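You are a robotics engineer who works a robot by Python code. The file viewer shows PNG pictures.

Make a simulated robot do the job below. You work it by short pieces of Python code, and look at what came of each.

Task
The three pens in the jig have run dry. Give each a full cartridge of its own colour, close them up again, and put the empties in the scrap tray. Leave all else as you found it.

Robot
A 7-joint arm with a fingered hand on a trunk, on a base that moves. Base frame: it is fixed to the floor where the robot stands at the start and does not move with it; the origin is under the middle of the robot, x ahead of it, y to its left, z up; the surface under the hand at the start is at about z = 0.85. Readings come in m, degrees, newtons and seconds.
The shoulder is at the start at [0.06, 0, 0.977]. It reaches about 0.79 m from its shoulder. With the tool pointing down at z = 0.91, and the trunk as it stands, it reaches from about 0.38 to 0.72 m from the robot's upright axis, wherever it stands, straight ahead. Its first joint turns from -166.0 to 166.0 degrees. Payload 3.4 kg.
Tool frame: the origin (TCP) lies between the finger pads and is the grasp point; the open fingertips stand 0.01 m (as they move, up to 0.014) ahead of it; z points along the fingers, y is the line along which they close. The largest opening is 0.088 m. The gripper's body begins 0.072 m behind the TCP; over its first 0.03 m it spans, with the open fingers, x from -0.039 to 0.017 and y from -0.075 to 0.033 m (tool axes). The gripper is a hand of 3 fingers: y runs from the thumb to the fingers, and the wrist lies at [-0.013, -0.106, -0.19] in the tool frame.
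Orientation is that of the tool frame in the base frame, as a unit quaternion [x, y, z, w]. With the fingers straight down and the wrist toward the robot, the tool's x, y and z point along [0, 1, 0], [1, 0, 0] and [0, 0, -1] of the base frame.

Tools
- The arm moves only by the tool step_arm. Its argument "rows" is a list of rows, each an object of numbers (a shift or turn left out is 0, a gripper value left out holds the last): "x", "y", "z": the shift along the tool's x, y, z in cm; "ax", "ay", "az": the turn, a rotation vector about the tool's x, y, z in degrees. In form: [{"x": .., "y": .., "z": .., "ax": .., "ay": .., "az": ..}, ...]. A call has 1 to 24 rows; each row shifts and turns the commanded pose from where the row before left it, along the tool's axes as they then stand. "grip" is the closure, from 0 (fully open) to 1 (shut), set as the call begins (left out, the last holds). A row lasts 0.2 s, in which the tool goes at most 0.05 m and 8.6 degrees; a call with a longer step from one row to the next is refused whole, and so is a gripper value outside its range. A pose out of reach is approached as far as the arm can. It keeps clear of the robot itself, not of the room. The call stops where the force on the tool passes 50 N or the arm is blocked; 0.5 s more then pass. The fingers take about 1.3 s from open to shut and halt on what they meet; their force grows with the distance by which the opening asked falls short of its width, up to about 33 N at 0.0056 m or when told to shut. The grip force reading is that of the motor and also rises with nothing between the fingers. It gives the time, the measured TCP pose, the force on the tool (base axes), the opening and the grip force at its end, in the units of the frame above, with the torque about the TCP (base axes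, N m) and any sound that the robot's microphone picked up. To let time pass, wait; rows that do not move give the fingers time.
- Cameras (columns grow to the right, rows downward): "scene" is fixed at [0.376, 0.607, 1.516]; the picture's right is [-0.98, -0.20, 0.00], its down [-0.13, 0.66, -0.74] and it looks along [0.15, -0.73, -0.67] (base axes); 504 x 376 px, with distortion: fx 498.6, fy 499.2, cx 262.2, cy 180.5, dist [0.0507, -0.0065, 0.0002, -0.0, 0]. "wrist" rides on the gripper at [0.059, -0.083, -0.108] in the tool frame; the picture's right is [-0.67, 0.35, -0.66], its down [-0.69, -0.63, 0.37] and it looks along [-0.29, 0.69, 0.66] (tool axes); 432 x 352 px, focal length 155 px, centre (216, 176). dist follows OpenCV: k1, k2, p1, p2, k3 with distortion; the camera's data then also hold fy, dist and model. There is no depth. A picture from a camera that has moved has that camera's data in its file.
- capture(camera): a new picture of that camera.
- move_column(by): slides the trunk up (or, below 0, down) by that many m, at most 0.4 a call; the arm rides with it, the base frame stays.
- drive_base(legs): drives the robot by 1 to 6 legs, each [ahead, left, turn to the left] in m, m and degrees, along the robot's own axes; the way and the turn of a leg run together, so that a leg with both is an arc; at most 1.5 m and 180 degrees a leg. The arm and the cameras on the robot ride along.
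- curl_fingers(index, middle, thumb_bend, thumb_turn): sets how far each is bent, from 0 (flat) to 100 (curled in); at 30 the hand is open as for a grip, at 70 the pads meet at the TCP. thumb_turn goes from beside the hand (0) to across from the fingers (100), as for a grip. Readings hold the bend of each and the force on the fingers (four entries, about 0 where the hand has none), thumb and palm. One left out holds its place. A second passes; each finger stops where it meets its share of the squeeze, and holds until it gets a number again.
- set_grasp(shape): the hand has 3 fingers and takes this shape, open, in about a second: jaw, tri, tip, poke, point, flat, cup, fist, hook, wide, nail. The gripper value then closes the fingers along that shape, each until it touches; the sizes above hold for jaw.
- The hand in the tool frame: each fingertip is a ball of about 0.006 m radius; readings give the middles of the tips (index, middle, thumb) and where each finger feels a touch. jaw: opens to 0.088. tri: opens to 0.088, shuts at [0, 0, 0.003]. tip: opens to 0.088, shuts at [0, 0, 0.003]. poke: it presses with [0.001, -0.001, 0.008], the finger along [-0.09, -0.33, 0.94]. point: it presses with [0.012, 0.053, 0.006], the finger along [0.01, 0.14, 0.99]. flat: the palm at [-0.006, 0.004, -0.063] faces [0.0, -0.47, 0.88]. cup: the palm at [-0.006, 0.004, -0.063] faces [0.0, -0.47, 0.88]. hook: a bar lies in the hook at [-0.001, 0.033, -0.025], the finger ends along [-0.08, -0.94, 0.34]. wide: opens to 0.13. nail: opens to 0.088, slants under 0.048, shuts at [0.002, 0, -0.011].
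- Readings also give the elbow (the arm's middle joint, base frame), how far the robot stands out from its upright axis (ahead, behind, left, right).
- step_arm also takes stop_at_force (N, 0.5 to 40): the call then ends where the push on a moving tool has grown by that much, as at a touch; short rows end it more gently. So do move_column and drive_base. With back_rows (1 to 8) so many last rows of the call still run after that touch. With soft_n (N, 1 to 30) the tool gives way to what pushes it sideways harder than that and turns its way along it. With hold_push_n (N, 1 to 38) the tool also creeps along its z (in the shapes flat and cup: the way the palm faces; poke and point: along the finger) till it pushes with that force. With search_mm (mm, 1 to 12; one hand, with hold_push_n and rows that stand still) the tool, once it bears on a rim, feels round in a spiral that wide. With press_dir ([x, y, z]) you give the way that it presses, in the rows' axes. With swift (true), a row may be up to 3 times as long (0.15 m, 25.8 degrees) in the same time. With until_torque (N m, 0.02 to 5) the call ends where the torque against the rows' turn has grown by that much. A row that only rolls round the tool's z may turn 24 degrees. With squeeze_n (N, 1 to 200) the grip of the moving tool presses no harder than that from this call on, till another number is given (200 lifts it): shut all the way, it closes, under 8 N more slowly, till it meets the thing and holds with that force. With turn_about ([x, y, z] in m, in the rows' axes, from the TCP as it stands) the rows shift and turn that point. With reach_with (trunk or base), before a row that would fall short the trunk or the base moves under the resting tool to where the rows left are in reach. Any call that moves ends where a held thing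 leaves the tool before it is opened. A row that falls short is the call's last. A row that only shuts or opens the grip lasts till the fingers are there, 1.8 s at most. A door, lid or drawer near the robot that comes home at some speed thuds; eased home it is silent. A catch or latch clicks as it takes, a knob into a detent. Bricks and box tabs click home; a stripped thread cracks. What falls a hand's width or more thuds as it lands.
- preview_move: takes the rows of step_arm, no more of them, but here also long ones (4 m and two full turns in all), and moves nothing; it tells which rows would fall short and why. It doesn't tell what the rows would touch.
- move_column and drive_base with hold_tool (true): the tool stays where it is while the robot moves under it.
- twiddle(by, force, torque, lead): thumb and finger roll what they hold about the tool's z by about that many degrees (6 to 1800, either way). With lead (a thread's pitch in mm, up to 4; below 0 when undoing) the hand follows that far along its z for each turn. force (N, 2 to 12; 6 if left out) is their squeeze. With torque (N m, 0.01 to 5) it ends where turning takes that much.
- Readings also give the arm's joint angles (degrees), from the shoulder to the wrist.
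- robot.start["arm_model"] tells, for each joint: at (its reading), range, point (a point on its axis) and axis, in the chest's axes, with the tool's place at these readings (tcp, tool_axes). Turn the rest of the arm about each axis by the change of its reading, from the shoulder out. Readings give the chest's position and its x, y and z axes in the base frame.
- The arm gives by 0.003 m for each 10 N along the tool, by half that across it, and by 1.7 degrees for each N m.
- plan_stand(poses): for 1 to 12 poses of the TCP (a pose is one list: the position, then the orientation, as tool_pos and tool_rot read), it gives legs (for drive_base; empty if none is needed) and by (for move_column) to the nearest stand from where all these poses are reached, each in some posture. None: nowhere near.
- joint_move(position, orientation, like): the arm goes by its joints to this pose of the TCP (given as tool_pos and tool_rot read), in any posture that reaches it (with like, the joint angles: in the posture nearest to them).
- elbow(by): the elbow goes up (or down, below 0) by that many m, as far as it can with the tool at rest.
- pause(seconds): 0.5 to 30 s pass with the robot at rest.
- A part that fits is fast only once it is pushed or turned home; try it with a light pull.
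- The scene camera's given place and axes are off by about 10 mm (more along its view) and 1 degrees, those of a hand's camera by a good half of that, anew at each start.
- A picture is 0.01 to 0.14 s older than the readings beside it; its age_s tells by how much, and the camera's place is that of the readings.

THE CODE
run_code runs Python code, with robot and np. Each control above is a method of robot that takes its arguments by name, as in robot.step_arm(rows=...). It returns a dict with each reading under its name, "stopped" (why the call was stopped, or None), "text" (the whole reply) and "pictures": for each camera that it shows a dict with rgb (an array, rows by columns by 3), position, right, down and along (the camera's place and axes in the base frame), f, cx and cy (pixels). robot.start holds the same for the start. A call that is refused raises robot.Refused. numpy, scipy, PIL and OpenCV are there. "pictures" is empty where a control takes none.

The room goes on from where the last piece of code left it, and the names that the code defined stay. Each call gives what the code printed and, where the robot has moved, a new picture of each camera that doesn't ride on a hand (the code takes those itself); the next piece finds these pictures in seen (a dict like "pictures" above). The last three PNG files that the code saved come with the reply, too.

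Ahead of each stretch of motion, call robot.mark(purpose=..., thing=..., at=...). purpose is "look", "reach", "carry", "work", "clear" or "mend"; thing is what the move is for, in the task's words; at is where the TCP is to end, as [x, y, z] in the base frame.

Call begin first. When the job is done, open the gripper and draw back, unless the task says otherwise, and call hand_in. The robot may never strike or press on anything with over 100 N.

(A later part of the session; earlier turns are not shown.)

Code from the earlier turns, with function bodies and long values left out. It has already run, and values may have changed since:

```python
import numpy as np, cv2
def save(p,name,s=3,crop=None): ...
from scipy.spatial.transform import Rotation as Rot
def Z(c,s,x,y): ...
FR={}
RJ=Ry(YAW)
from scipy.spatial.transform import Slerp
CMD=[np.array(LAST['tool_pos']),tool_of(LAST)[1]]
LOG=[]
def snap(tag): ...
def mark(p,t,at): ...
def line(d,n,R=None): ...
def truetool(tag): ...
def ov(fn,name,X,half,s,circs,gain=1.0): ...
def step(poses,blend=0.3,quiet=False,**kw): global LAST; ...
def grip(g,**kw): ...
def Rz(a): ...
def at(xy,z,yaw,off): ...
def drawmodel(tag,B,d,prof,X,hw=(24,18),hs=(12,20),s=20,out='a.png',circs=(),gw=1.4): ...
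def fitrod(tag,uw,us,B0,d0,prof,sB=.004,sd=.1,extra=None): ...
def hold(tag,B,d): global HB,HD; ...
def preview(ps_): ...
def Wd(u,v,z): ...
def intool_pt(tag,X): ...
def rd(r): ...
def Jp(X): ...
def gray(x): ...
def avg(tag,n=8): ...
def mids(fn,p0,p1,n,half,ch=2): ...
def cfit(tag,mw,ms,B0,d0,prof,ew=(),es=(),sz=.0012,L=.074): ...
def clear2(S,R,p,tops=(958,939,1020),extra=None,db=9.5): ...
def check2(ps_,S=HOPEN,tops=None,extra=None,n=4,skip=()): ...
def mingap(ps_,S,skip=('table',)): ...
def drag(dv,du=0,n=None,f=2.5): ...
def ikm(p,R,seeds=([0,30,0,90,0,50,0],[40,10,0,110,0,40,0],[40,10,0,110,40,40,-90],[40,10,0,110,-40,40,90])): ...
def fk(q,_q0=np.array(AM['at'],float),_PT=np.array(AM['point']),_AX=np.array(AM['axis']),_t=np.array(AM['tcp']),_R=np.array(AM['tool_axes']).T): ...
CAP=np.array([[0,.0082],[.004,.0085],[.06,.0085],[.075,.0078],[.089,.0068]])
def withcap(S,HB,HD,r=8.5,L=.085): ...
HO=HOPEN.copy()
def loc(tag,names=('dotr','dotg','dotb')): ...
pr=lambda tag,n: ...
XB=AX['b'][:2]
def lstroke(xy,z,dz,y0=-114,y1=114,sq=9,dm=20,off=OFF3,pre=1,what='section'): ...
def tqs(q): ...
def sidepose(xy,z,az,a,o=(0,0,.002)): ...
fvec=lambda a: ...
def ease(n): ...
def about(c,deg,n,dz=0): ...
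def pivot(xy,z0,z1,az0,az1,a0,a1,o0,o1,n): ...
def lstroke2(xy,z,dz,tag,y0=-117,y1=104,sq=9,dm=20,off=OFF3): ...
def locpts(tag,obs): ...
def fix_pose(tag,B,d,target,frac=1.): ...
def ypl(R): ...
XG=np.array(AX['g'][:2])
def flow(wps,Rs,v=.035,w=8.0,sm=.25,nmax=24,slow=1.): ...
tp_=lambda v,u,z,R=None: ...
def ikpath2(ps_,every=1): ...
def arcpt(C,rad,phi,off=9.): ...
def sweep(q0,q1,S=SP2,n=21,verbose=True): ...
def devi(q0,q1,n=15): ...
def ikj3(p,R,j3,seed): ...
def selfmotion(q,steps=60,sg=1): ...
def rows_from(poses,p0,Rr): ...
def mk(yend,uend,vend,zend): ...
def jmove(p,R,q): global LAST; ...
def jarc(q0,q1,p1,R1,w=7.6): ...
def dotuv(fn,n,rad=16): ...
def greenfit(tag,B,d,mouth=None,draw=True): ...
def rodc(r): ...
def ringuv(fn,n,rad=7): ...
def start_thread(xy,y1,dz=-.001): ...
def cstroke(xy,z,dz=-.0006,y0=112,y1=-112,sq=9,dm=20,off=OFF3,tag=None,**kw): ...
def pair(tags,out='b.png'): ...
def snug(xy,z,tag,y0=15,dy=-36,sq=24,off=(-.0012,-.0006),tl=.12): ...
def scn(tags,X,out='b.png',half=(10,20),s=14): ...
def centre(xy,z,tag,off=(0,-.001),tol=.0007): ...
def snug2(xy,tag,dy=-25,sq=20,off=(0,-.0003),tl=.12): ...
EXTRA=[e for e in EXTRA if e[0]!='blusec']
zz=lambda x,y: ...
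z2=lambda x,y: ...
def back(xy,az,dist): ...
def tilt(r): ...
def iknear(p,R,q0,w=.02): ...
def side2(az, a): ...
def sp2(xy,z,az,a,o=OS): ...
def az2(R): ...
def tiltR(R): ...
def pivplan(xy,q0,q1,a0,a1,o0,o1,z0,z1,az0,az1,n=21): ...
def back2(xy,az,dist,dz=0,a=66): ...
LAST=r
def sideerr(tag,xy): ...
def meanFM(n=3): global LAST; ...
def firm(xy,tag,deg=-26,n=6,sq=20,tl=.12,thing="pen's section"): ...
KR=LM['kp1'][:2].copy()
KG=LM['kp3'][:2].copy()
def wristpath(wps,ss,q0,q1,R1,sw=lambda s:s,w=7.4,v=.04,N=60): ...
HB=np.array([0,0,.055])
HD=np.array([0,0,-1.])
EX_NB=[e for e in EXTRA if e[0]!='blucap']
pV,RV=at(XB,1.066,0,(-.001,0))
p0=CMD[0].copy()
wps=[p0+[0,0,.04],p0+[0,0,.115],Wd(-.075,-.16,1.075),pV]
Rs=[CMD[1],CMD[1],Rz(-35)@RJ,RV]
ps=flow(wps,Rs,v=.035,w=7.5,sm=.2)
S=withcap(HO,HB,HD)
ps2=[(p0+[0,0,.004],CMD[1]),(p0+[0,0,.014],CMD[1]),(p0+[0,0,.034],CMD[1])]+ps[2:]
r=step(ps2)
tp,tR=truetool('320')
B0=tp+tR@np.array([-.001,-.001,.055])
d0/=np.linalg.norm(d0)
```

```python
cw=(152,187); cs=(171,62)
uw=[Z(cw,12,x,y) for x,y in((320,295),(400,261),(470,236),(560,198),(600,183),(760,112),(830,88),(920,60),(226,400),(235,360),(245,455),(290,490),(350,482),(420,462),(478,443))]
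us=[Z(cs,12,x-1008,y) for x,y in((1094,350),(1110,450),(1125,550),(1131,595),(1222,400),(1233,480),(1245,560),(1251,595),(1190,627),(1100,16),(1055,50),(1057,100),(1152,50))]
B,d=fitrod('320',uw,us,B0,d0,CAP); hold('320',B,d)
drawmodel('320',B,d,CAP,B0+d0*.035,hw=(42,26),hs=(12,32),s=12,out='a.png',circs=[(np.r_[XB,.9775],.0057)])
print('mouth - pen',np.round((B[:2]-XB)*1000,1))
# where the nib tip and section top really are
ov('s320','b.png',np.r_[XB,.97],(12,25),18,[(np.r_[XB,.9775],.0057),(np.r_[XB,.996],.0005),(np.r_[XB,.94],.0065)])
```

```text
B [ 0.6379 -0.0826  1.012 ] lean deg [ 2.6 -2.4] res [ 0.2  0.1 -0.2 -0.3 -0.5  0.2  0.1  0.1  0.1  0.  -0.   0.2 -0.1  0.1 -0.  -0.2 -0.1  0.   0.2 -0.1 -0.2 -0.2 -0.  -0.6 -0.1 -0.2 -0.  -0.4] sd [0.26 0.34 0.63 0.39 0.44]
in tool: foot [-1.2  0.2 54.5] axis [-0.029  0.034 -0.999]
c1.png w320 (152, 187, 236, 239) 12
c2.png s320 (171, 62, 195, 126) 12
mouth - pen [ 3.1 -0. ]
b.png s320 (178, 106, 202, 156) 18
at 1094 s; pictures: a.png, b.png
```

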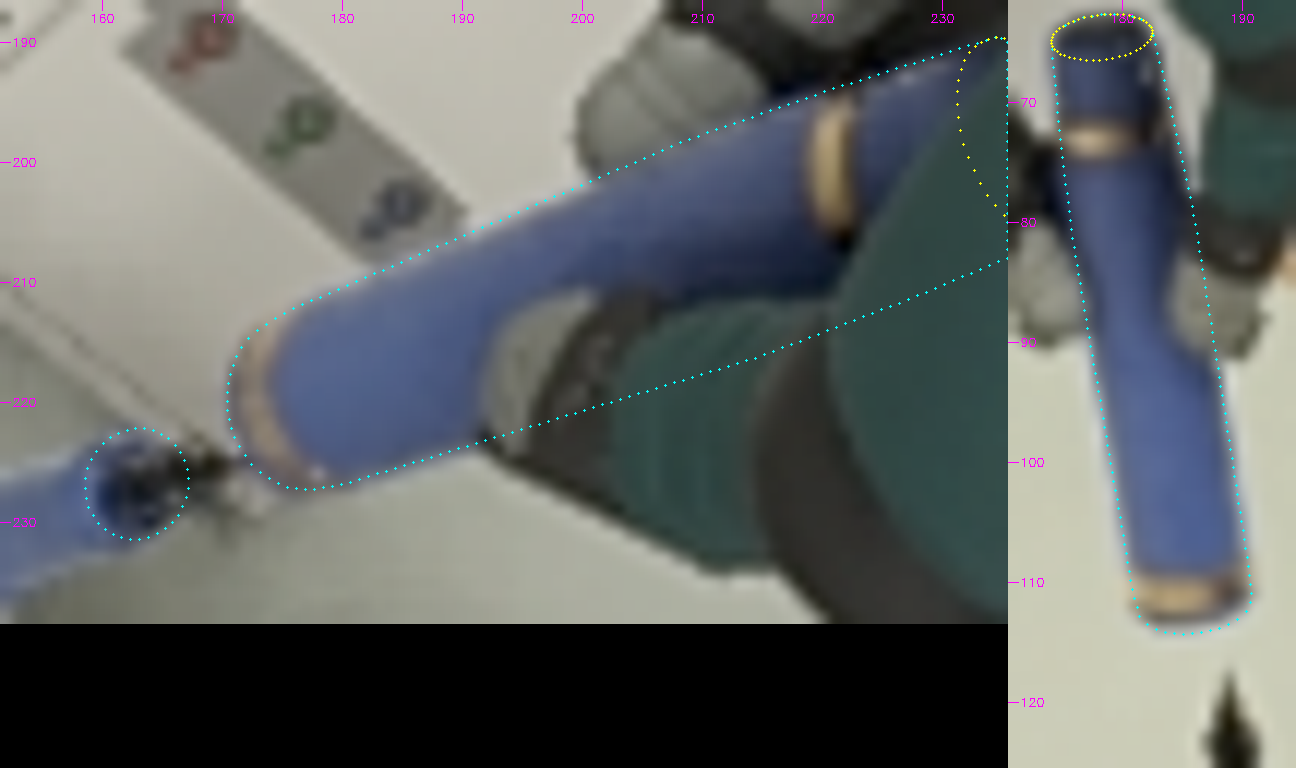

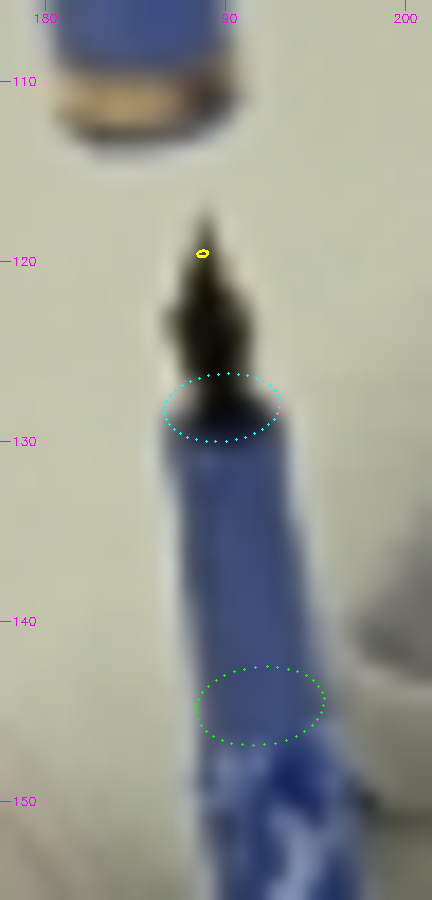

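```python
p1,R1=fix_pose('320',B,d,np.r_[XB,1.005])
sl=Slerp([0,1],Rot.from_matrix([CMD[1],R1])); p0=CMD[0].copy()
ps=[(p0+(p1-p0)*s,sl(s).as_matrix()) for s in (.35,.75,1)]+[(p1+[0,0,-z],R1) for z in (.007,.015,.02,.022)]
r=step(ps,blend=0); rd(r)
snap('321'); avg('321',4); loc('321'); tp,tR=truetool('321'); B0=tp+tR@HB; d0=tR@HD; print(np.round((B0[:2]-XB)*1000,1),B0[2],np.degrees(d0[:2]))
drawmodel('321',B0,d0,CAP,B0+d0*.02,hw=(42,26),hs=(12,38),s=12,out='a.png',circs=[(np.r_[XB,.94],.0065)])
```

```text
t 1095.9 pos [ 0.6316 -0.0815  1.0365] cmd [ 0.6304 -0.0795  1.0371] rot [-1.8 -1.2 -0.1] F [-0.5, 0.7, 0.6] M [-0.01, -0.04, -0.03] gap 0.0099 gf 11.4 ff [6.9, 7.1, 0.1, 0.0, 12.1, 0.1] stopped None {}
t 1095.9 bend [65.0, 65.0, 67.0, 100.0] ff [6.9, 7.1, 0.1, 0.0, 12.1, 0.1] F [-0.5, 0.7, 0.6] tips [[6.1, 11.2, 2.8], [-9.0, 12.5, 3.2], [0.3, -11.1, 2.8]] touch [[3.8, 8.3, 2.8], [-7.1, 9.8, 2.5], [-1.3, -7.5, 3.0]] None 
['dotr', 'dotg', 'dotb'] 321 d [-0.7 -0.2  0.2 -0.1  0.3  0.3] cost 0.4 [ 0.6309 -0.0817  1.0367]
[-2.6 -2.1] 0.9822551696507305 [ 0.4286 -0.1369]
c1.png w321 (146, 192, 230, 244) 12
c2.png s321 (178, 78, 202, 154) 12
at 1096 s; pictures: scene, a.png
```

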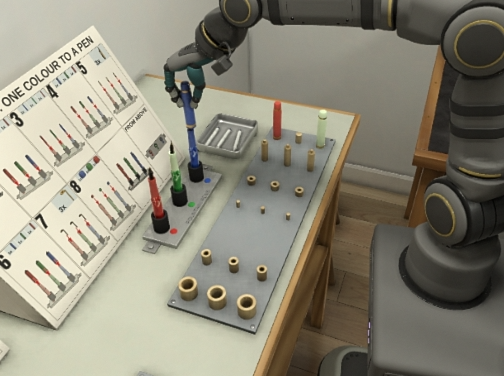

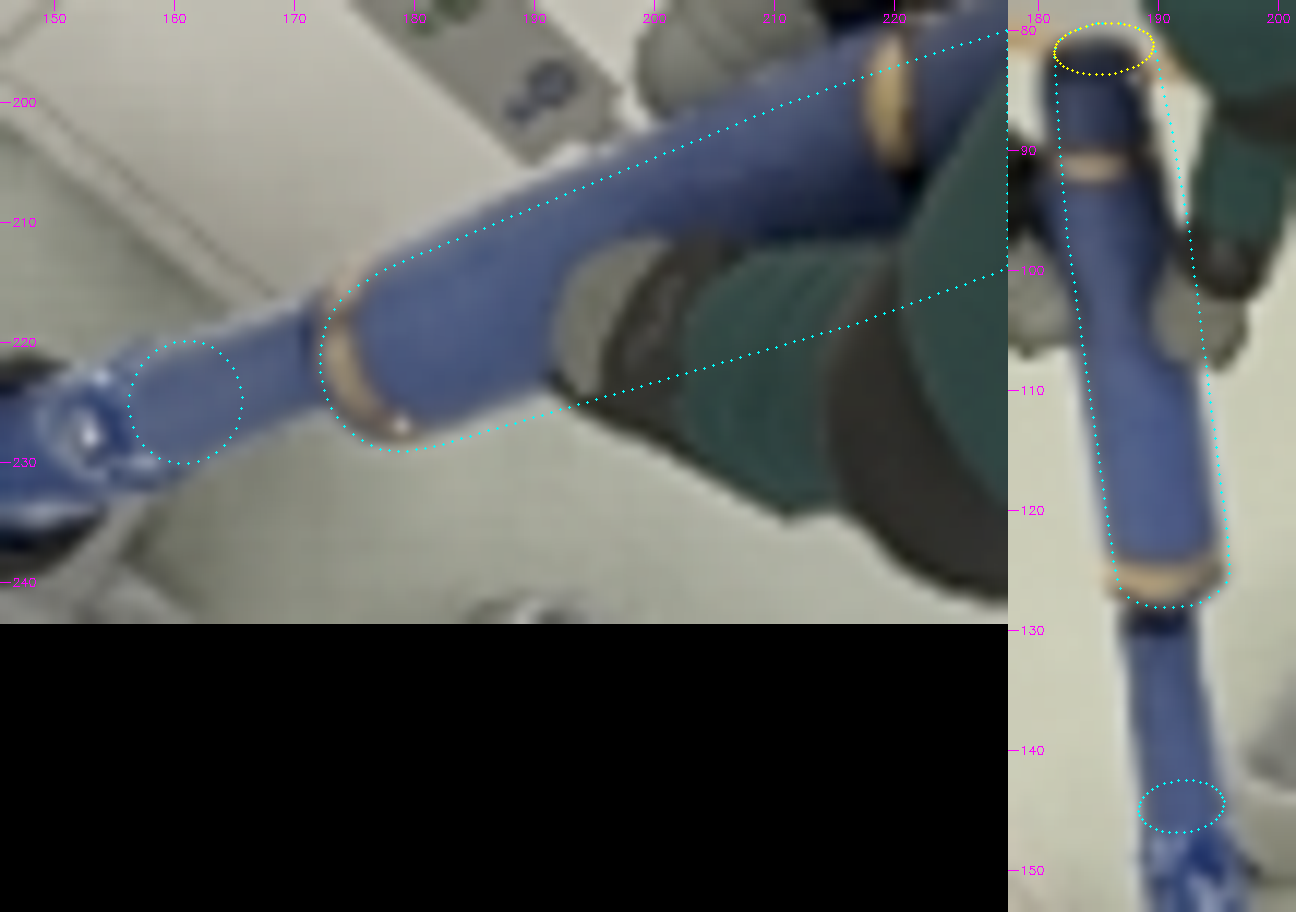

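```python
cw=(146,192); cs=(178,78)
uw=[Z(cw,12,x,y) for x,y in((360,258),(440,210),(520,172),(620,138),(700,95),(780,58),(860,30),(930,5),(310,320),(315,370),(345,420),(390,440),(450,425),(530,385))]
us=[Z(cs,12,x-1008,y) for x,y in((1078,350),(1093,450),(1107,550),(1108,585),(1200,380),(1213,480),(1222,550),(1226,575),(1165,606),(1090,38),(1043,70),(1045,120),(1140,70))]
B,d=fitrod('321',uw,us,B0,d0,CAP); hold('321',B,d); print('mouth - pen',np.round((B[:2]-XB)*1000,1))
drawmodel('321',B,d,CAP,B0+d0*.02,hw=(42,26),hs=(12,38),s=12,out='a.png',circs=[(np.r_[XB,.94],.0065),(np.r_[XB,.9765],.0057)])
```

```text
B [ 0.6324 -0.0824  0.9836] lean deg [0.2 1.8] res [ 0.1  0.8  0.7 -0.3  0.1  0.1 -0.2 -0.3  0.  -0.3 -0.1  0.3  0.2 -0.8 -0.3 -0.3 -0.2  0.3  0.1  0.1  0.   0.3 -0.4 -0.4  0.   0.1 -0.4] sd [0.36 0.48 0.86 0.39 0.48]
in tool: foot [ 1.   0.2 53.1] axis [ 0.004  0.025 -1.   ]
mouth - pen [-2.4  0.1]
c1.png w321 (146, 192, 230, 244) 12
c2.png s321 (178, 78, 202, 154) 12
at 1096 s; pictures: a.png
```

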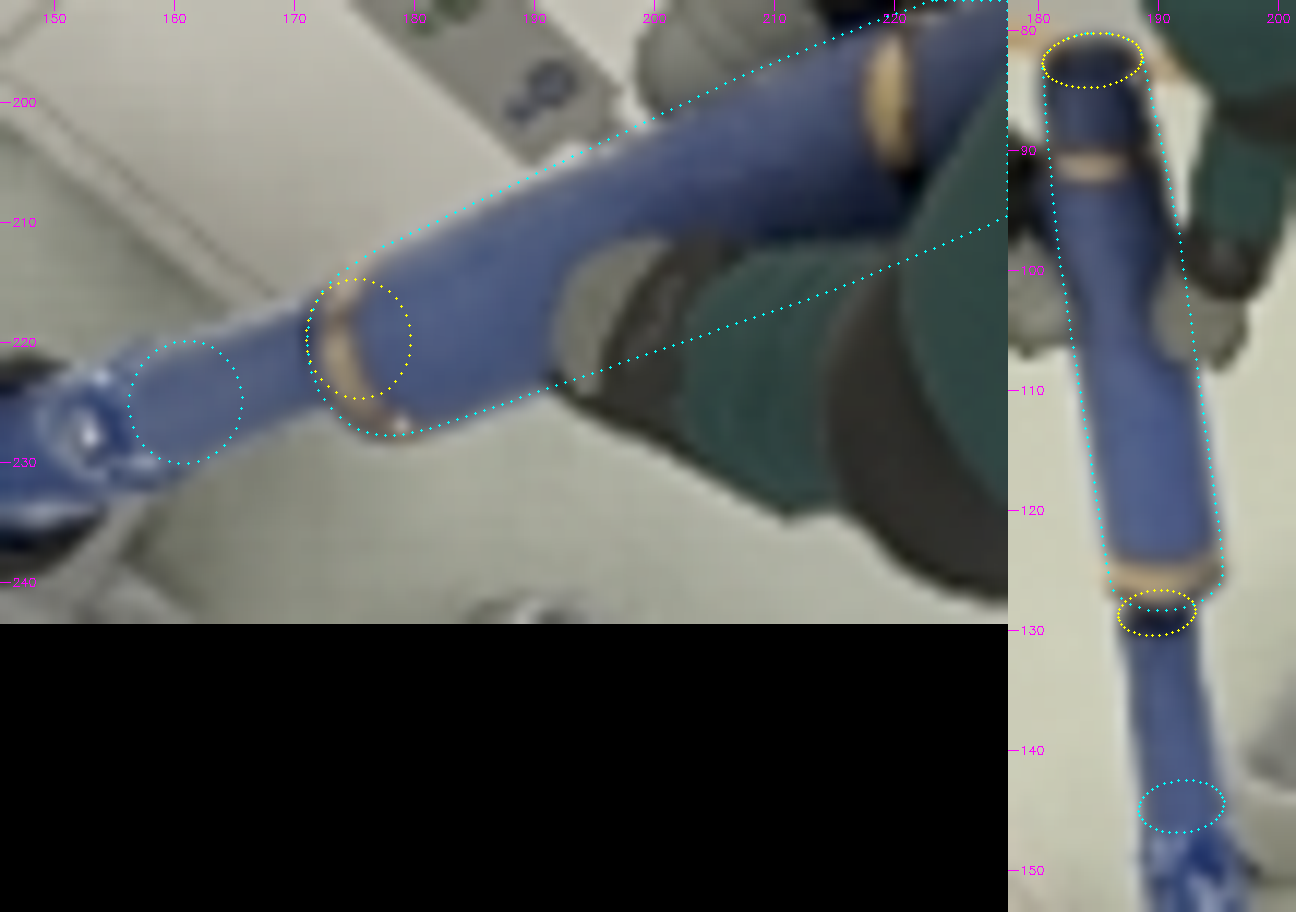

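```python
p1,R1=fix_pose('321',B,d,np.r_[XB-[.0003,0],B[2]-.001],frac=.6)
ps=[((CMD[0]+p1)/2,Slerp([0,1],Rot.from_matrix([CMD[1],R1]))(.5).as_matrix()),(p1,R1)]+[(p1+[0,0,-z],R1) for z in np.arange(.004,.0561,.004)]
r=step(ps,blend=0,stop_at_force=3); rd(r)
snap('322'); avg('322',4); loc('322'); tp,tR=truetool('322'); B0=tp+tR@HB; d0=tR@HD; print(np.round((B0[:2]-XB)*1000,1),B0[2],np.degrees(d0[:2]))
drawmodel('322',B0,d0,CAP,B0+d0*.02,hw=(42,26),hs=(12,38),s=12,out='a.png',circs=[(np.r_[XB,.896],.0135)])
```

```text
t 1099.8 pos [ 0.6322 -0.08    0.9837] cmd [ 0.6324 -0.0807  0.9837] rot [-0.9 -1.8 -0.1] F [0.8, -1.9, 0.8] M [0.02, -0.03, 0.04] gap 0.0103 gf 12.1 ff [7.4, 7.7, 0.0, 0.0, 11.5, 0.0] stopped stopped in row 16: the force on the tool changed by as much as was asked; the commanded pose now lies on the row's line, as far along as the tool got {'heard': 'snap'}
t 1099.8 bend [66.0, 65.0, 67.0, 100.0] ff [7.4, 7.7, 0.0, 0.0, 11.5, 0.0] F [0.8, -1.9, 0.8] tips [[6.1, 11.2, 2.8], [-9.0, 12.5, 3.2], [0.3, -11.1, 2.8]] touch [[3.2, 7.9, 3.6], [-6.8, 10.8, 3.2], [0.0, -7.2, 3.5]] stopped in row 16: the force on the tool changed by as much as was asked; the commanded pose now lies on the row's line, as far along as the tool got snap
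['dotr', 'dotg', 'dotb'] 322 d [-0.8  0.8 -0.7  0.2  0.2 -0.4] cost 1.4 [ 0.6314 -0.0792  0.983 ]
[-1.4  3.5] 0.9299175628296708 [-0.3626  0.8581]
c1.png w322 (142, 190, 226, 242) 12
c2.png s322 (179, 103, 203, 179) 12
at 1100 s; pictures: scene, a.png
```

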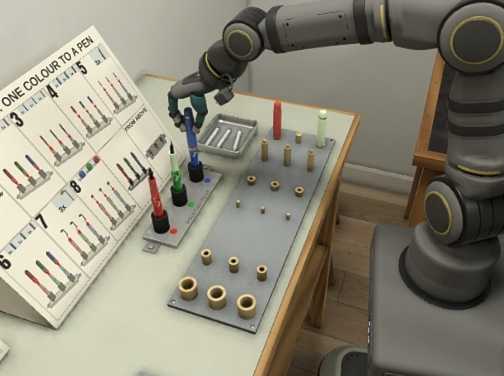

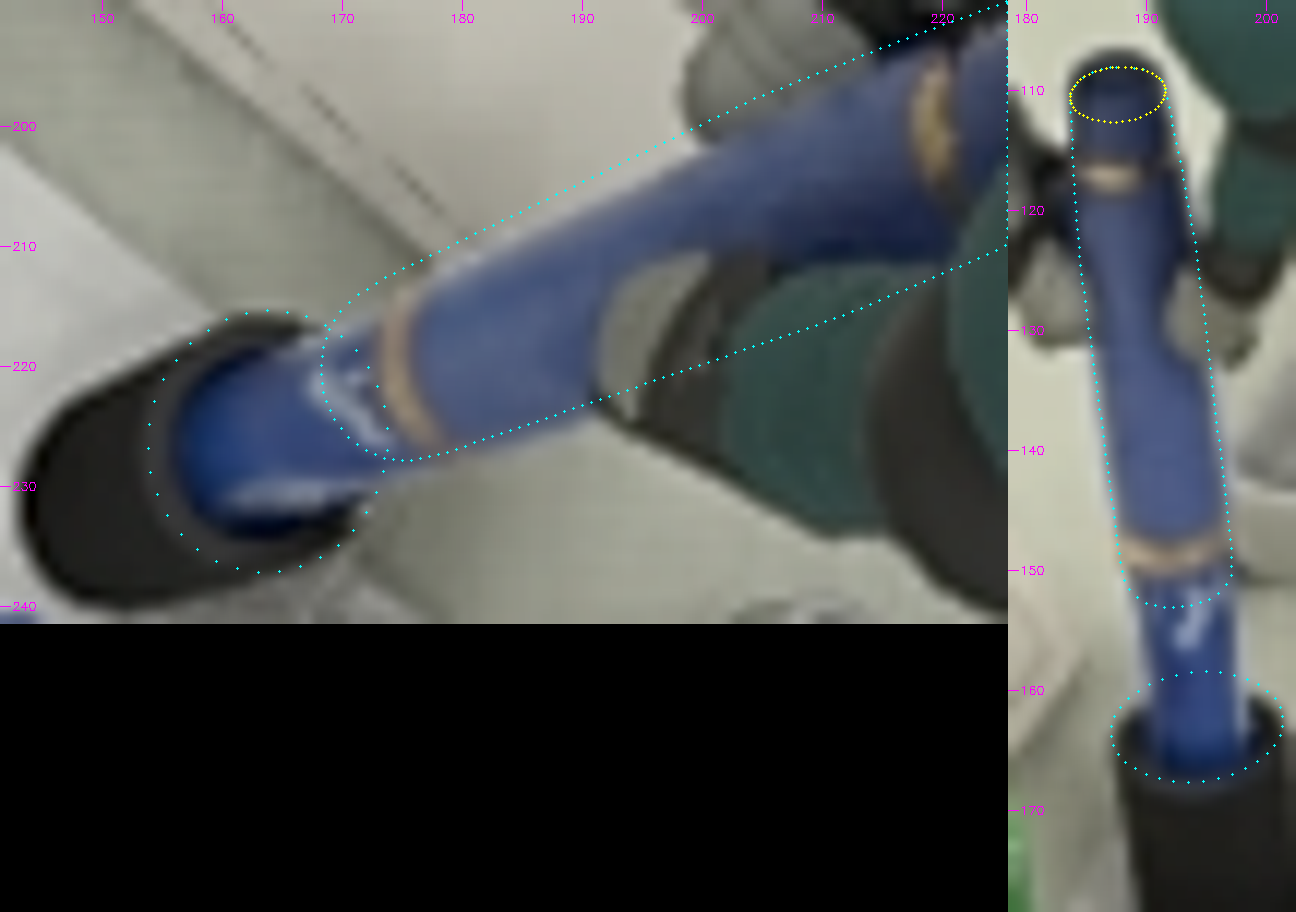

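```python
print([k for k in FR if k.startswith('s')][:6])
FR['sstart']=dict(FR['s322']); FR['sstart']['p']=robot.start['pictures']['scene']
scn(['start','322'],np.r_[XB,.96],'a.png',(14,36),12)
for i,r_ in enumerate(LOG[:8]): print(i,r_['clock'],r_['tool_pos'],r_['wrist_force'],(r_['stopped'] or '')[:40],r_.get('heard',''))
for i in range(49,53): r_=LOG[i]; print(i,r_['clock'],r_['tool_pos'],r_['wrist_force'],(r_['stopped'] or '')[:40],r_.get('heard',''))
for i in range(258,267): r_=LOG[i]; print(i,r_['clock'],r_['tool_pos'],r_['wrist_force'],(r_['stopped'] or '')[:40],r_.get('heard',''))
```

```text
['s0', 's1', 's2', 's3', 's4', 's5']
0 2.9 [0.6562, 0.0596, 1.0368] [0.5, -0.3, -0.1]  
1 4.2 [0.656, 0.0562, 0.9877] [-0.1, 0.2, -0.1]  
2 6.3 [0.6565, 0.0566, 0.9873] [1.7, 1.5, -0.3]  
3 7.7 [0.6577, 0.0551, 1.0012] [0.8, 0.1, 0.2]  pop
4 9.5 [0.6584, 0.0564, 1.0751] [0.0, 0.6, -0.4]  
5 11.9 [0.5764, 0.1775, 0.946] [-0.1, -0.4, -1.0]  
6 13.9 [0.5722, 0.1792, 0.9329] [1.8, 0.0, 1.1] stopped in row 7: the force on the tool  
7 15.2 [0.5727, 0.1792, 0.9327] [-0.6, 0.2, 0.4] stopped in row 4: the force on the tool  
49 96.4 [0.647, -0.0126, 0.9869] [-0.8, 0.9, 0.6]  
50 97.5 [0.6474, -0.0117, 0.9869] [0.0, 4.2, -5.2]  
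51 98.2 [0.6477, -0.0121, 0.9955] [0.1, 1.2, -0.4]  pop
52 99.9 [0.6472, -0.0134, 1.0729] [0.4, -0.4, -0.2]  
258 572.4 [0.6365, -0.0807, 1.0394] [0.5, 0.7, 0.1]  
259 574.3 [0.6353, -0.079, 0.986] [0.5, 0.3, -0.2]  
260 576.7 [0.6346, -0.0781, 0.9856] [1.7, 5.3, -0.3]  
261 578.3 [0.6363, -0.0782, 0.9968] [5.2, 3.6, -5.0]  pop
262 580.3 [0.6366, -0.0788, 0.9976] [0.4, -0.5, -0.2]  
263 581.6 [0.635, -0.0841, 0.9883] [-1.2, 0.0, 0.3]  
264 583.2 [0.6351, -0.0839, 0.9882] [0.3, -0.1, 0.1]  
265 584.6 [0.6345, -0.0833, 1.0014] [0.3, -0.8, 0.1]  
266 586.3 [0.6343, -0.0848, 1.0756] [0.0, 0.8, -0.1]
at 1100 s; pictures: a.png
```

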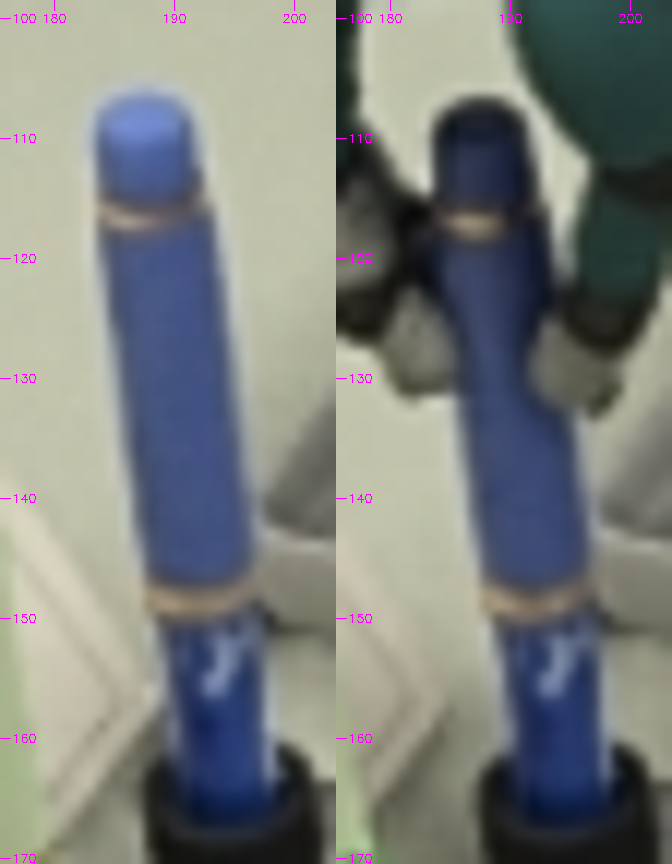

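```python
mark('work','blue cap (light pull check)',CMD[0]+[0,0,.003])
r=step(line([0,0,.0045],7),blend=0,stop_at_force=2.2); rd(r)
snap('323'); scn(['start','322','323'],np.r_[XB,.96],'a.png',(14,36),11)
```

```text
t 1100.9 pos [ 0.6321 -0.0799  0.9839] cmd [ 0.6324 -0.0807  0.9839] rot [-0.9 -1.8 -0.1] F [1.5, -1.3, -0.5] M [0.04, -0.04, -0.01] gap 0.0102 gf 12.1 ff [7.2, 7.4, 0.0, 0.0, 11.0, 0.0] stopped stopped in row 3: the force on the tool changed by as much as was asked; the commanded pose now lies on the row's line, as far along as the tool got {}
t 1100.9 bend [65.0, 65.0, 67.0, 100.0] ff [7.2, 7.4, 0.0, 0.0, 11.0, 0.0] F [1.5, -1.3, -0.5] tips [[6.1, 11.2, 2.8], [-9.0, 12.5, 3.2], [0.3, -11.1, 2.8]] touch [[4.5, 8.7, 3.1], [-6.5, 10.6, 3.1], [-0.2, -7.0, 2.8]] stopped in row 3: the force on the tool changed by as much as was asked; the commanded pose now lies on the row's line, as far along as the tool got
at 1101 s; pictures: scene, a.png
```

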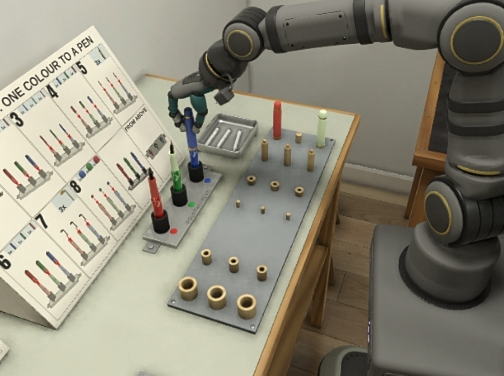

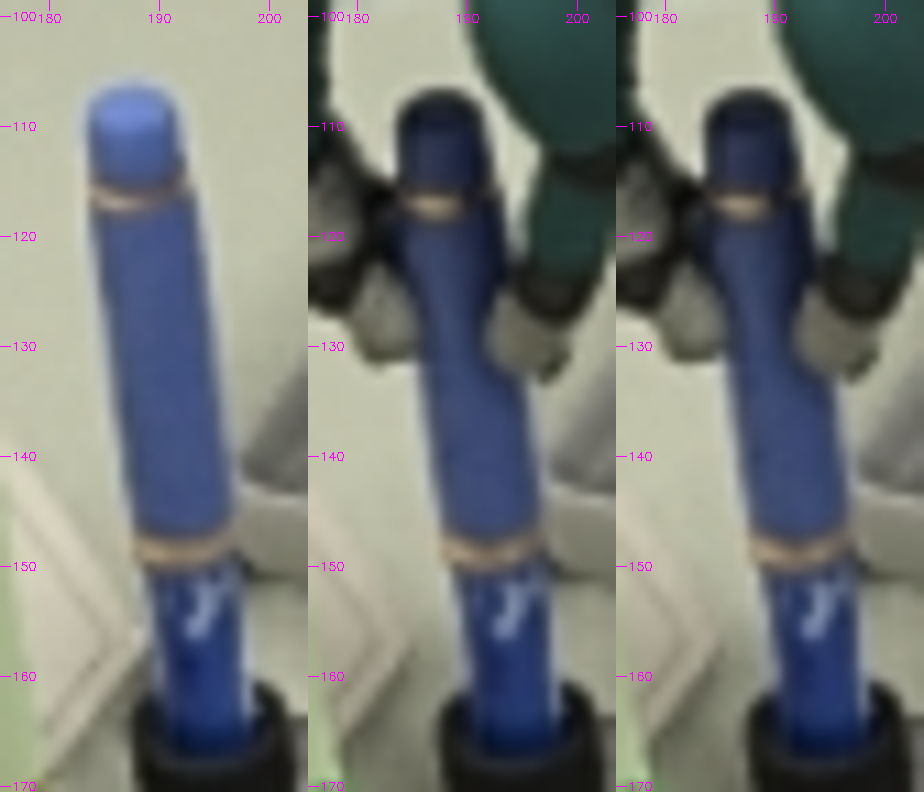

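```python
TOPS=[1001,1001,1021]; EXTRA=[e for e in EXTRA if e[0]!='blucap']
ch=np.array(LAST['chest position']); print(LAST['joint angles'])
pH,RH=at(KG,.98,0,(0,0))
p0=CMD[0].copy()
wps=[p0+[0.0015,-.0015,.03],p0+[0.0015,-.0015,.062],Wd(-.07,-.15,1.045),Wd(-.17,-.235,1.01),pH]
ps=flow(wps,[CMD[1],CMD[1],RJ,RJ,RH],v=.04,sm=.2)
check2(ps,HO,n=4); q=ikpath2(ps,every=2); preview(ps)
print(np.round([Jp(p) for p,_ in ps]).astype(int).tolist())
```

```text
[62.8, 7.8, 50.0, 102.1, -5.0, 34.1, -2.6]
rows 11 max turn 1.1 shift 4.0
[(2.8, 'pen2', [-9, 19, 2], 0), (25.6, 'grncap', [-9, 19, 2], 10), (52.8, 'pen1', [5, 21, 2], 0), (58.1, 'redcap', [-9, 30, -6], 9)]
0 [ 64   6  50 102  -3  35  -4] 0.0
2 [ 68   1  48  96   7  45 -14] 0.0
4 [ 72  -6  37 102  24  51 -34] 0.0
6 [ 75 -11  26 110  34  54 -53] 0.0
8 [ 78 -13  18 117  39  56 -67] 0.0
10 [ 79 -13  14 121  41  56 -74] 0.0
every row is in reach
fingertips at the last pose, as now bent (base frame): [[0.418, -0.22, 0.98], [0.417, -0.235, 0.98], [0.396, -0.222, 0.981]]
[[-3, -69, 996], [-2, -70, 1023], [-19, -90, 1045], [-44, -120, 1045], [-70, -149, 1043], [-98, -174, 1035], [-127, -199, 1025], [-156, -222, 1015], [-180, -238, 1000], [-196, -245, 986], [-203, -248, 980]]
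at 1101 s; pictures: scene
```

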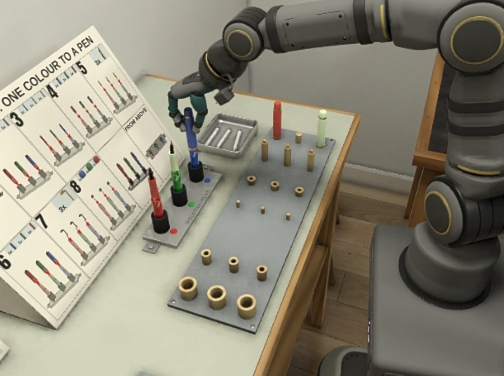

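```python
def dense(ps,k=4):
    out=[]; prev=(CMD[0],CMD[1])
    for p,R in ps:
        sl=Slerp([0,1],Rot.from_matrix([prev[1],R]))
        out+=[(prev[0]+(p-prev[0])*s,sl(s).as_matrix()) for s in np.arange(1,k+1)/k]; prev=(p,R)
    return out
mark('clear','blue cap',p0+[0,0,.06])
r=grip(.60,quiet=True); rd(r); print(r['tool_pos'],r['finger_gap'])
wps=[p0+[0.001,-.001,.03],p0+[0.001,-.001,.072],Wd(-.07,-.15,1.055),Wd(-.17,-.235,1.015),pH]
ps=flow(wps,[CMD[1],CMD[1],RJ,RJ,RH],v=.036,sm=.2)
check2(dense(ps)[6:],HO,n=3)
mark('reach','green cap',np.r_[KG,.912])
r=step(ps); print(r['joint angles'],r['elbow'])
snap('324')
ov('w324','b.png',np.r_[KG,.91],(55,48),9,[(np.r_[k,z],rr) for k in (KR,KG) for z,rr in((.857,.0082),(.945,.0062))]); scn(['start','324'],np.r_[XB,.96],'a.png',(14,36),11)
```

```text
t 1102.3 bend [54.0, 54.0, 55.0, 100.0] ff [0.0, 0.1, 0.0, 0.0, 0.1, 0.0] F [0.2, -0.3, -0.1] tips [[5.2, 23.8, 3.6], [-8.6, 23.7, 3.3], [-0.6, -23.6, 2.7]] touch [] None 
[0.6317, -0.0795, 0.9841] 0.0332
rows 13 max turn 1.0 shift 3.4
[(3.0, 'pen2', [-9, 19, 2], 0), (25.6, 'grncap', [-9, 19, 2], 45), (53.8, 'pen1', [5, 21, 2], 0)]
t 1105.4 pos [ 0.4048 -0.2241  0.9839] cmd [ 0.406  -0.2247  0.9812] rot [ 0.4  0.5 -0.3] F [-0.4, -0.7, 0.9] M [-0.02, 0.04, 0.0] gap 0.0337 gf 0.1 ff [0.1, 0.1, 0.0, 0.1, 0.0, 0.1] stopped None {}
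[82.7, -13.5, 17.7, 120.1, 40.8, 57.1, -73.1] [0.1778, 0.0581, 1.2364]
b.png w324 (114, 173, 224, 269) 9
at 1105 s; pictures: scene, b.png, a.png
```

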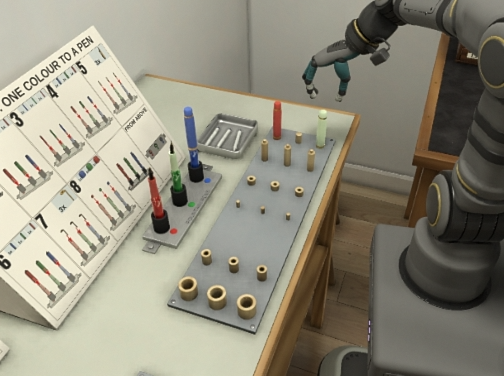

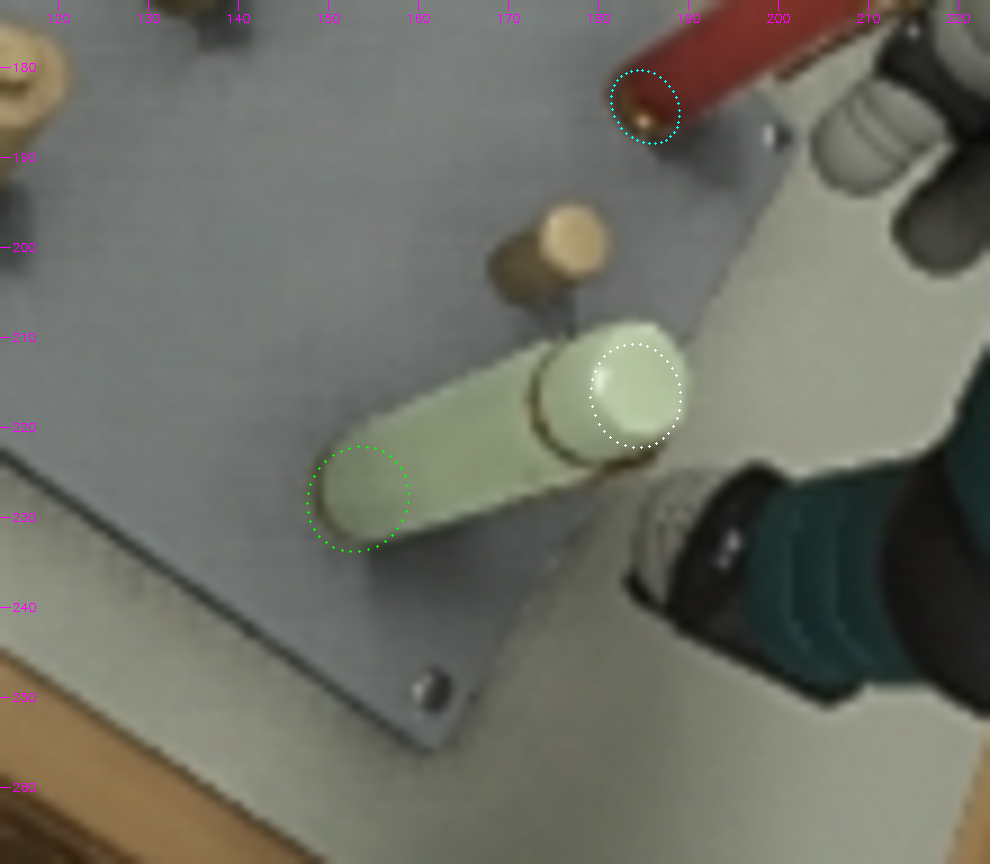

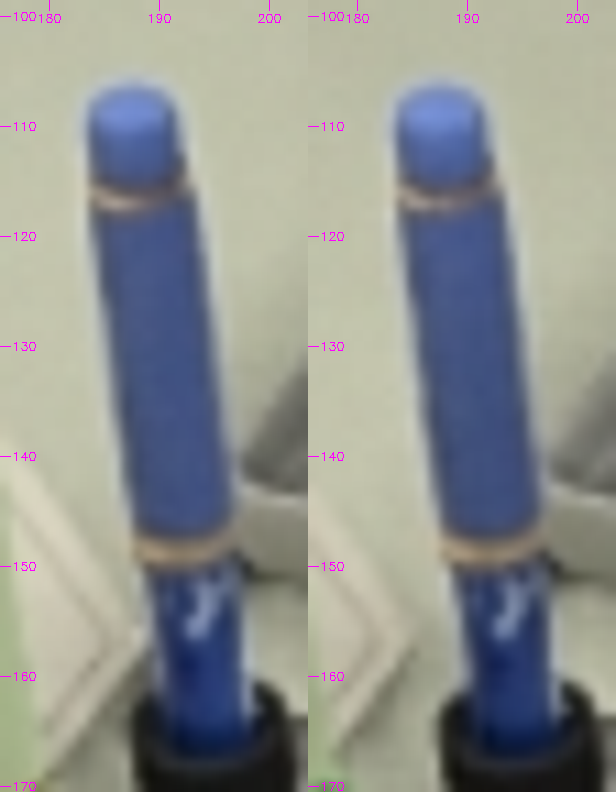

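```python
KG2=KG+[.0008,.0006]
pg,Rg=at(KG2,.912,0,(-.0005,0))
tp=np.array(LAST['tool_pos']); tgt=pg+(CMD[0]-tp)*.4
p0=CMD[0].copy()
ps=[(p0+(tgt-p0)*s,Rg) for s in (.12,.38,.66,.86,.96,1)]
r=step(ps,blend=0); print(r['joint angles'])
snap('325'); e=intool_pt('325',np.r_[KG2,.912])
ov('w325','b.png',np.r_[KG,.9],(55,45),9,[(np.r_[k,z],rr) for k in (KR,KG2) for z,rr in((.857,.0082),(.945,.0062))]); scn(['325'],np.r_[KG,.91],'a.png',(30,30),12)
```

```text
t 1107.0 pos [ 0.4079 -0.2222  0.9135] cmd [ 0.4079 -0.2242  0.9109] rot [ 0.4  0.6 -0.3] F [-0.4, 0.3, -0.1] M [-0.02, -0.02, 0.01] gap 0.0337 gf 0.0 ff [0.0, 0.1, 0.0, 0.0, 0.0, 0.0] stopped None {}
[79.7, -8.1, 17.0, 129.1, 46.2, 44.9, -82.4]
in tool [-2.3 -0.2  1.5]
b.png w325 (145, 170, 255, 260) 9
at 1107 s; pictures: scene, b.png, a.png
```

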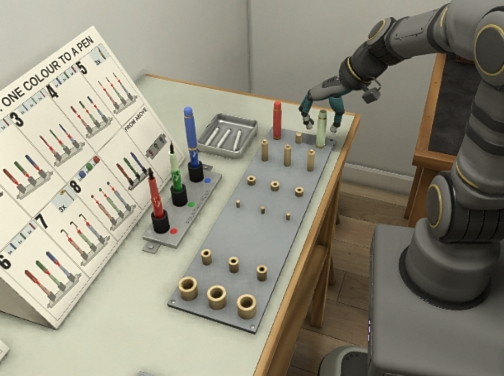

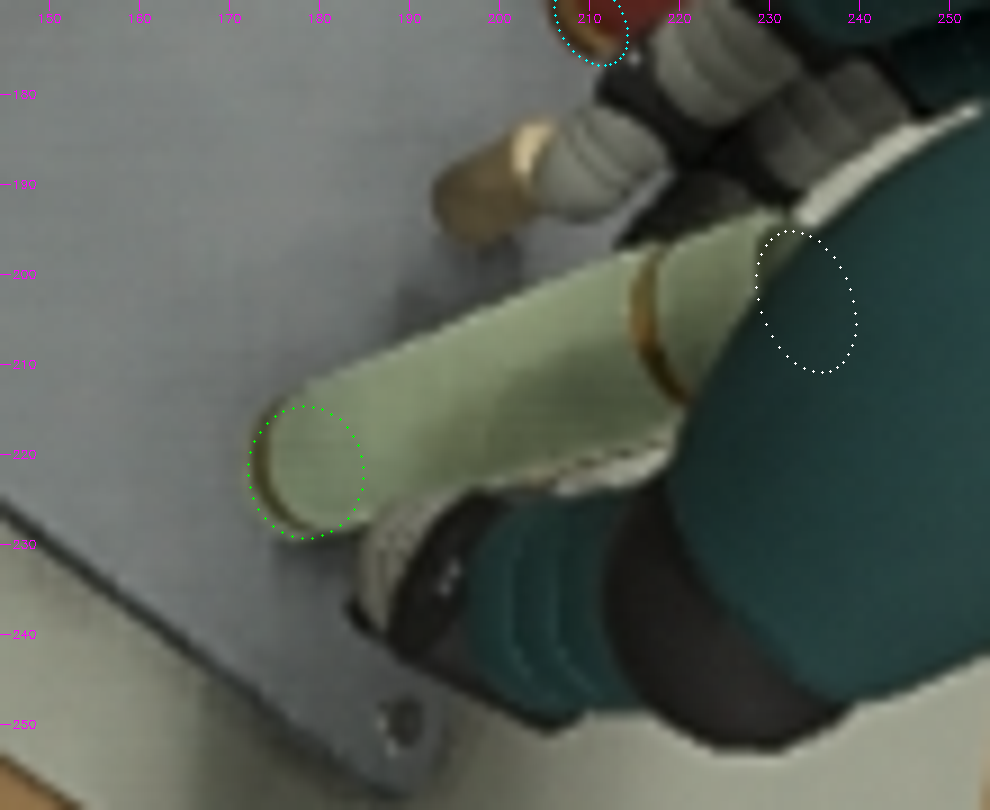

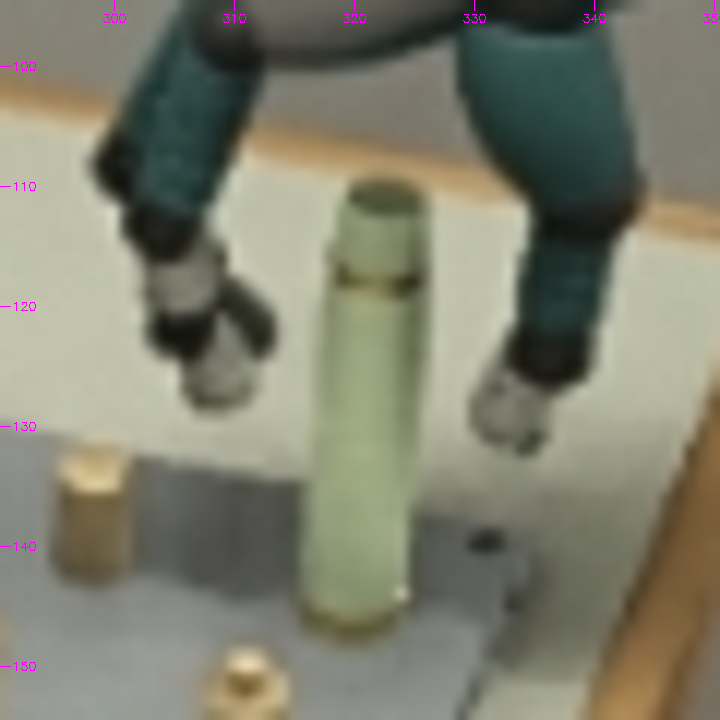

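```python
r=step(line(CMD[1]@np.array([-.0006,0,0.0005]),1),blend=0,quiet=True)
snap('326'); e=intool_pt('326',np.r_[KG2,.912])
if -1.7e-3<e[0]<1.2e-3 and abs(e[1])<2.3e-3:
    r=grip(1.0,quiet=True,squeeze_n=12); rd(r); print(r['tool_pos'],r['finger_gap'])
    snap('327'); ov('w327','b.png',np.r_[KG,.9],(48,40),10,[(np.r_[k,z],rr) for k in (KR,KG2) for z,rr in((.857,.0082),(.945,.0062))]); scn(['327'],np.r_[KG,.91],'a.png',(30,30),12)
```

```text
in tool [-2.3 -0.2  1.4]
at 1107 s; pictures: scene
```

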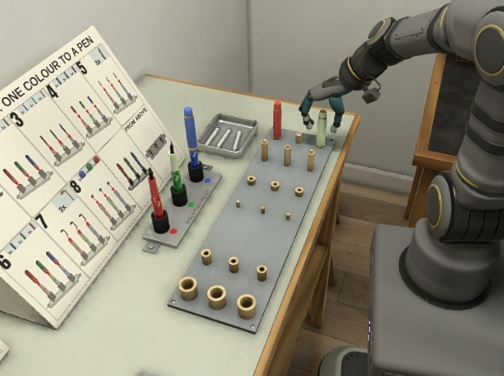

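```python
snap('327'); print(FR['w327']['tp'])
ov('w327','b.png',np.r_[KG,.9],(55,45),9,[(np.r_[k,z],rr) for k in (KR,KG2) for z,rr in((.857,.0082),(.945,.0062))])
def wshift(a,b,box=(100,150,200,280)):
    g1=gray(FR['w'+a]['p']['rgb'])[box[1]:box[3],box[0]:box[2]].copy(); g2=gray(FR['w'+b]['p']['rgb'])[box[1]:box[3],box[0]:box[2]].copy()
    W=np.eye(2,3,dtype=np.float32); cc,W=cv2.findTransformECC(g1.astype(np.float32),g2.astype(np.float32),W,cv2.MOTION_TRANSLATION); return W[:,2]
print(wshift('325','327',(140,175,180,240)))
```

```text
[ 0.4079 -0.2222  0.9134]
b.png w327 (145, 170, 255, 260) 9
[0.1498 0.0877]
at 1107 s; pictures: b.png
```

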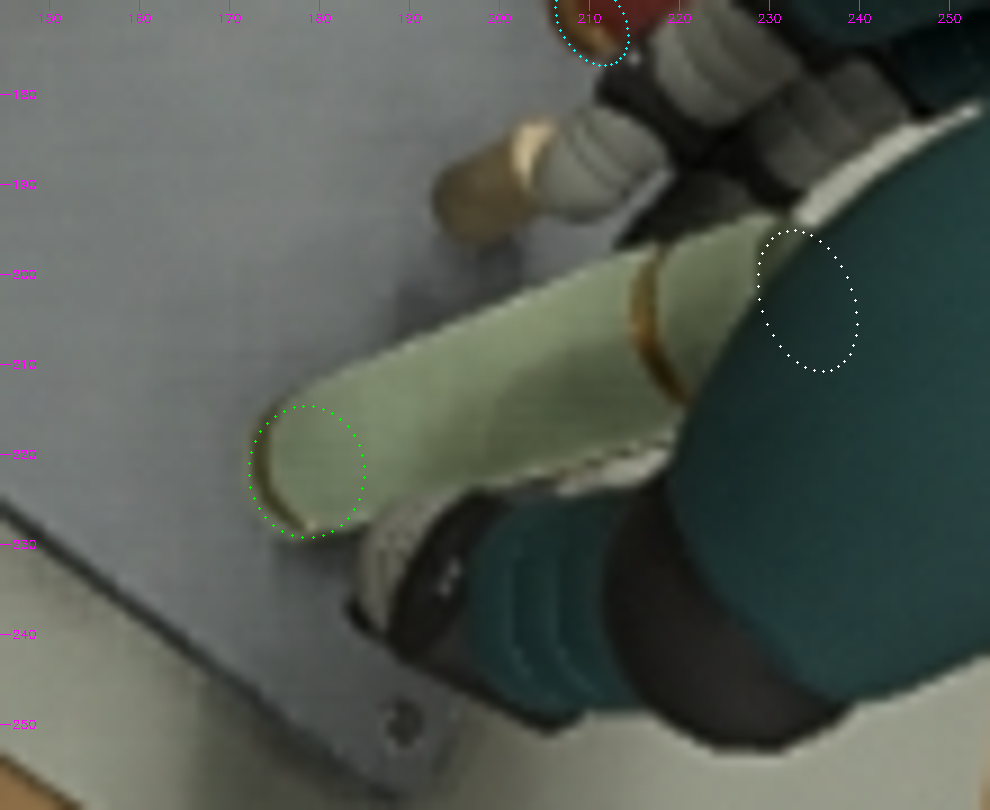

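```python
r=grip(1.0,quiet=True,squeeze_n=12); rd(r); print(r['tool_pos'],r['finger_gap'])
snap('328'); ov('w328','b.png',np.r_[KG,.9],(48,40),10,[(np.r_[k,z],rr) for k in (KR,KG2) for z,rr in((.857,.0082),(.945,.0062))]); scn(['328'],np.r_[KG,.91],'a.png',(30,30),12)
ch=np.array(LAST['chest position'])
HB=np.array([0,0,.056]); HD=np.array([0,0,-1.]); EXTRA=[e for e in EXTRA if e[0]!='grncap']
pV,RV=at(XG,1.068,0,(-.001,0)); p0=CMD[0].copy()
wps=[p0+[0,0,.035],p0+[0,0,.075],Wd(-.14,-.12,1.04),Wd(-.06,-.015,1.078),pV]
ps=flow(wps,[CMD[1],CMD[1],RJ,RJ,RV],v=.036,sm=.2)
S=withcap(HO,HB,HD); check2(dense(ps),S,n=5,skip=('plate','table')); q=ikpath2(ps,every=3)
print(np.round([Jp(p) for p,_ in ps]).astype(int).tolist())
```

```text
t 1109.0 bend [67.0, 64.0, 65.0, 100.0] ff [5.4, 3.5, 0.0, 0.0, 7.8, 0.0] F [0.2, -0.1, -0.5] tips [[4.7, 10.5, 3.1], [-10.3, 12.3, 2.8], [0.1, -12.9, 1.7]] touch [[2.3, 7.9, 3.5], [-7.0, 8.6, 3.5], [-0.6, -8.0, 2.5]] None 
[0.4063, -0.222, 0.9123] 0.0105
b.png w328 (150, 174, 246, 254) 10
rows 15 max turn 0.0 shift 3.3
[(11.0, 'pen1', [0, 0, 48], 59), (40.4, 'redcap', [7, 36, -24], 0), (50.7, 'pen2', [0, 0, 48], 52), (51.4, 'tp2', [0, 0, 48], 19), (52.0, 'tp3', [0, 0, 48], 17)]
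0 [ 80  -9  16 129  47  46 -83] 0.0
3 [ 80 -17  19 121  41  57 -69] 0.0
6 [ 77 -26  30 119  41  58 -51] 0.0
9 [ 79 -25  46 108  36  57 -32] 0.0
12 [105 -21  81  91  31  56 -18] 0.0
14 [119 -24  93  86  35  57 -18] 0.0
[[-201, -247, 920], [-201, -247, 944], [-200, -245, 977], [-189, -222, 996], [-176, -194, 1008], [-162, -166, 1020], [-149, -138, 1032], [-133, -111, 1043], [-114, -86, 1052], [-95, -61, 1061], [-75, -36, 1071], [-52, -14, 1076], [-25, -6, 1072], [-8, -1, 1069], [0, 1, 1068]]
at 1109 s; pictures: scene, b.png, a.png
```

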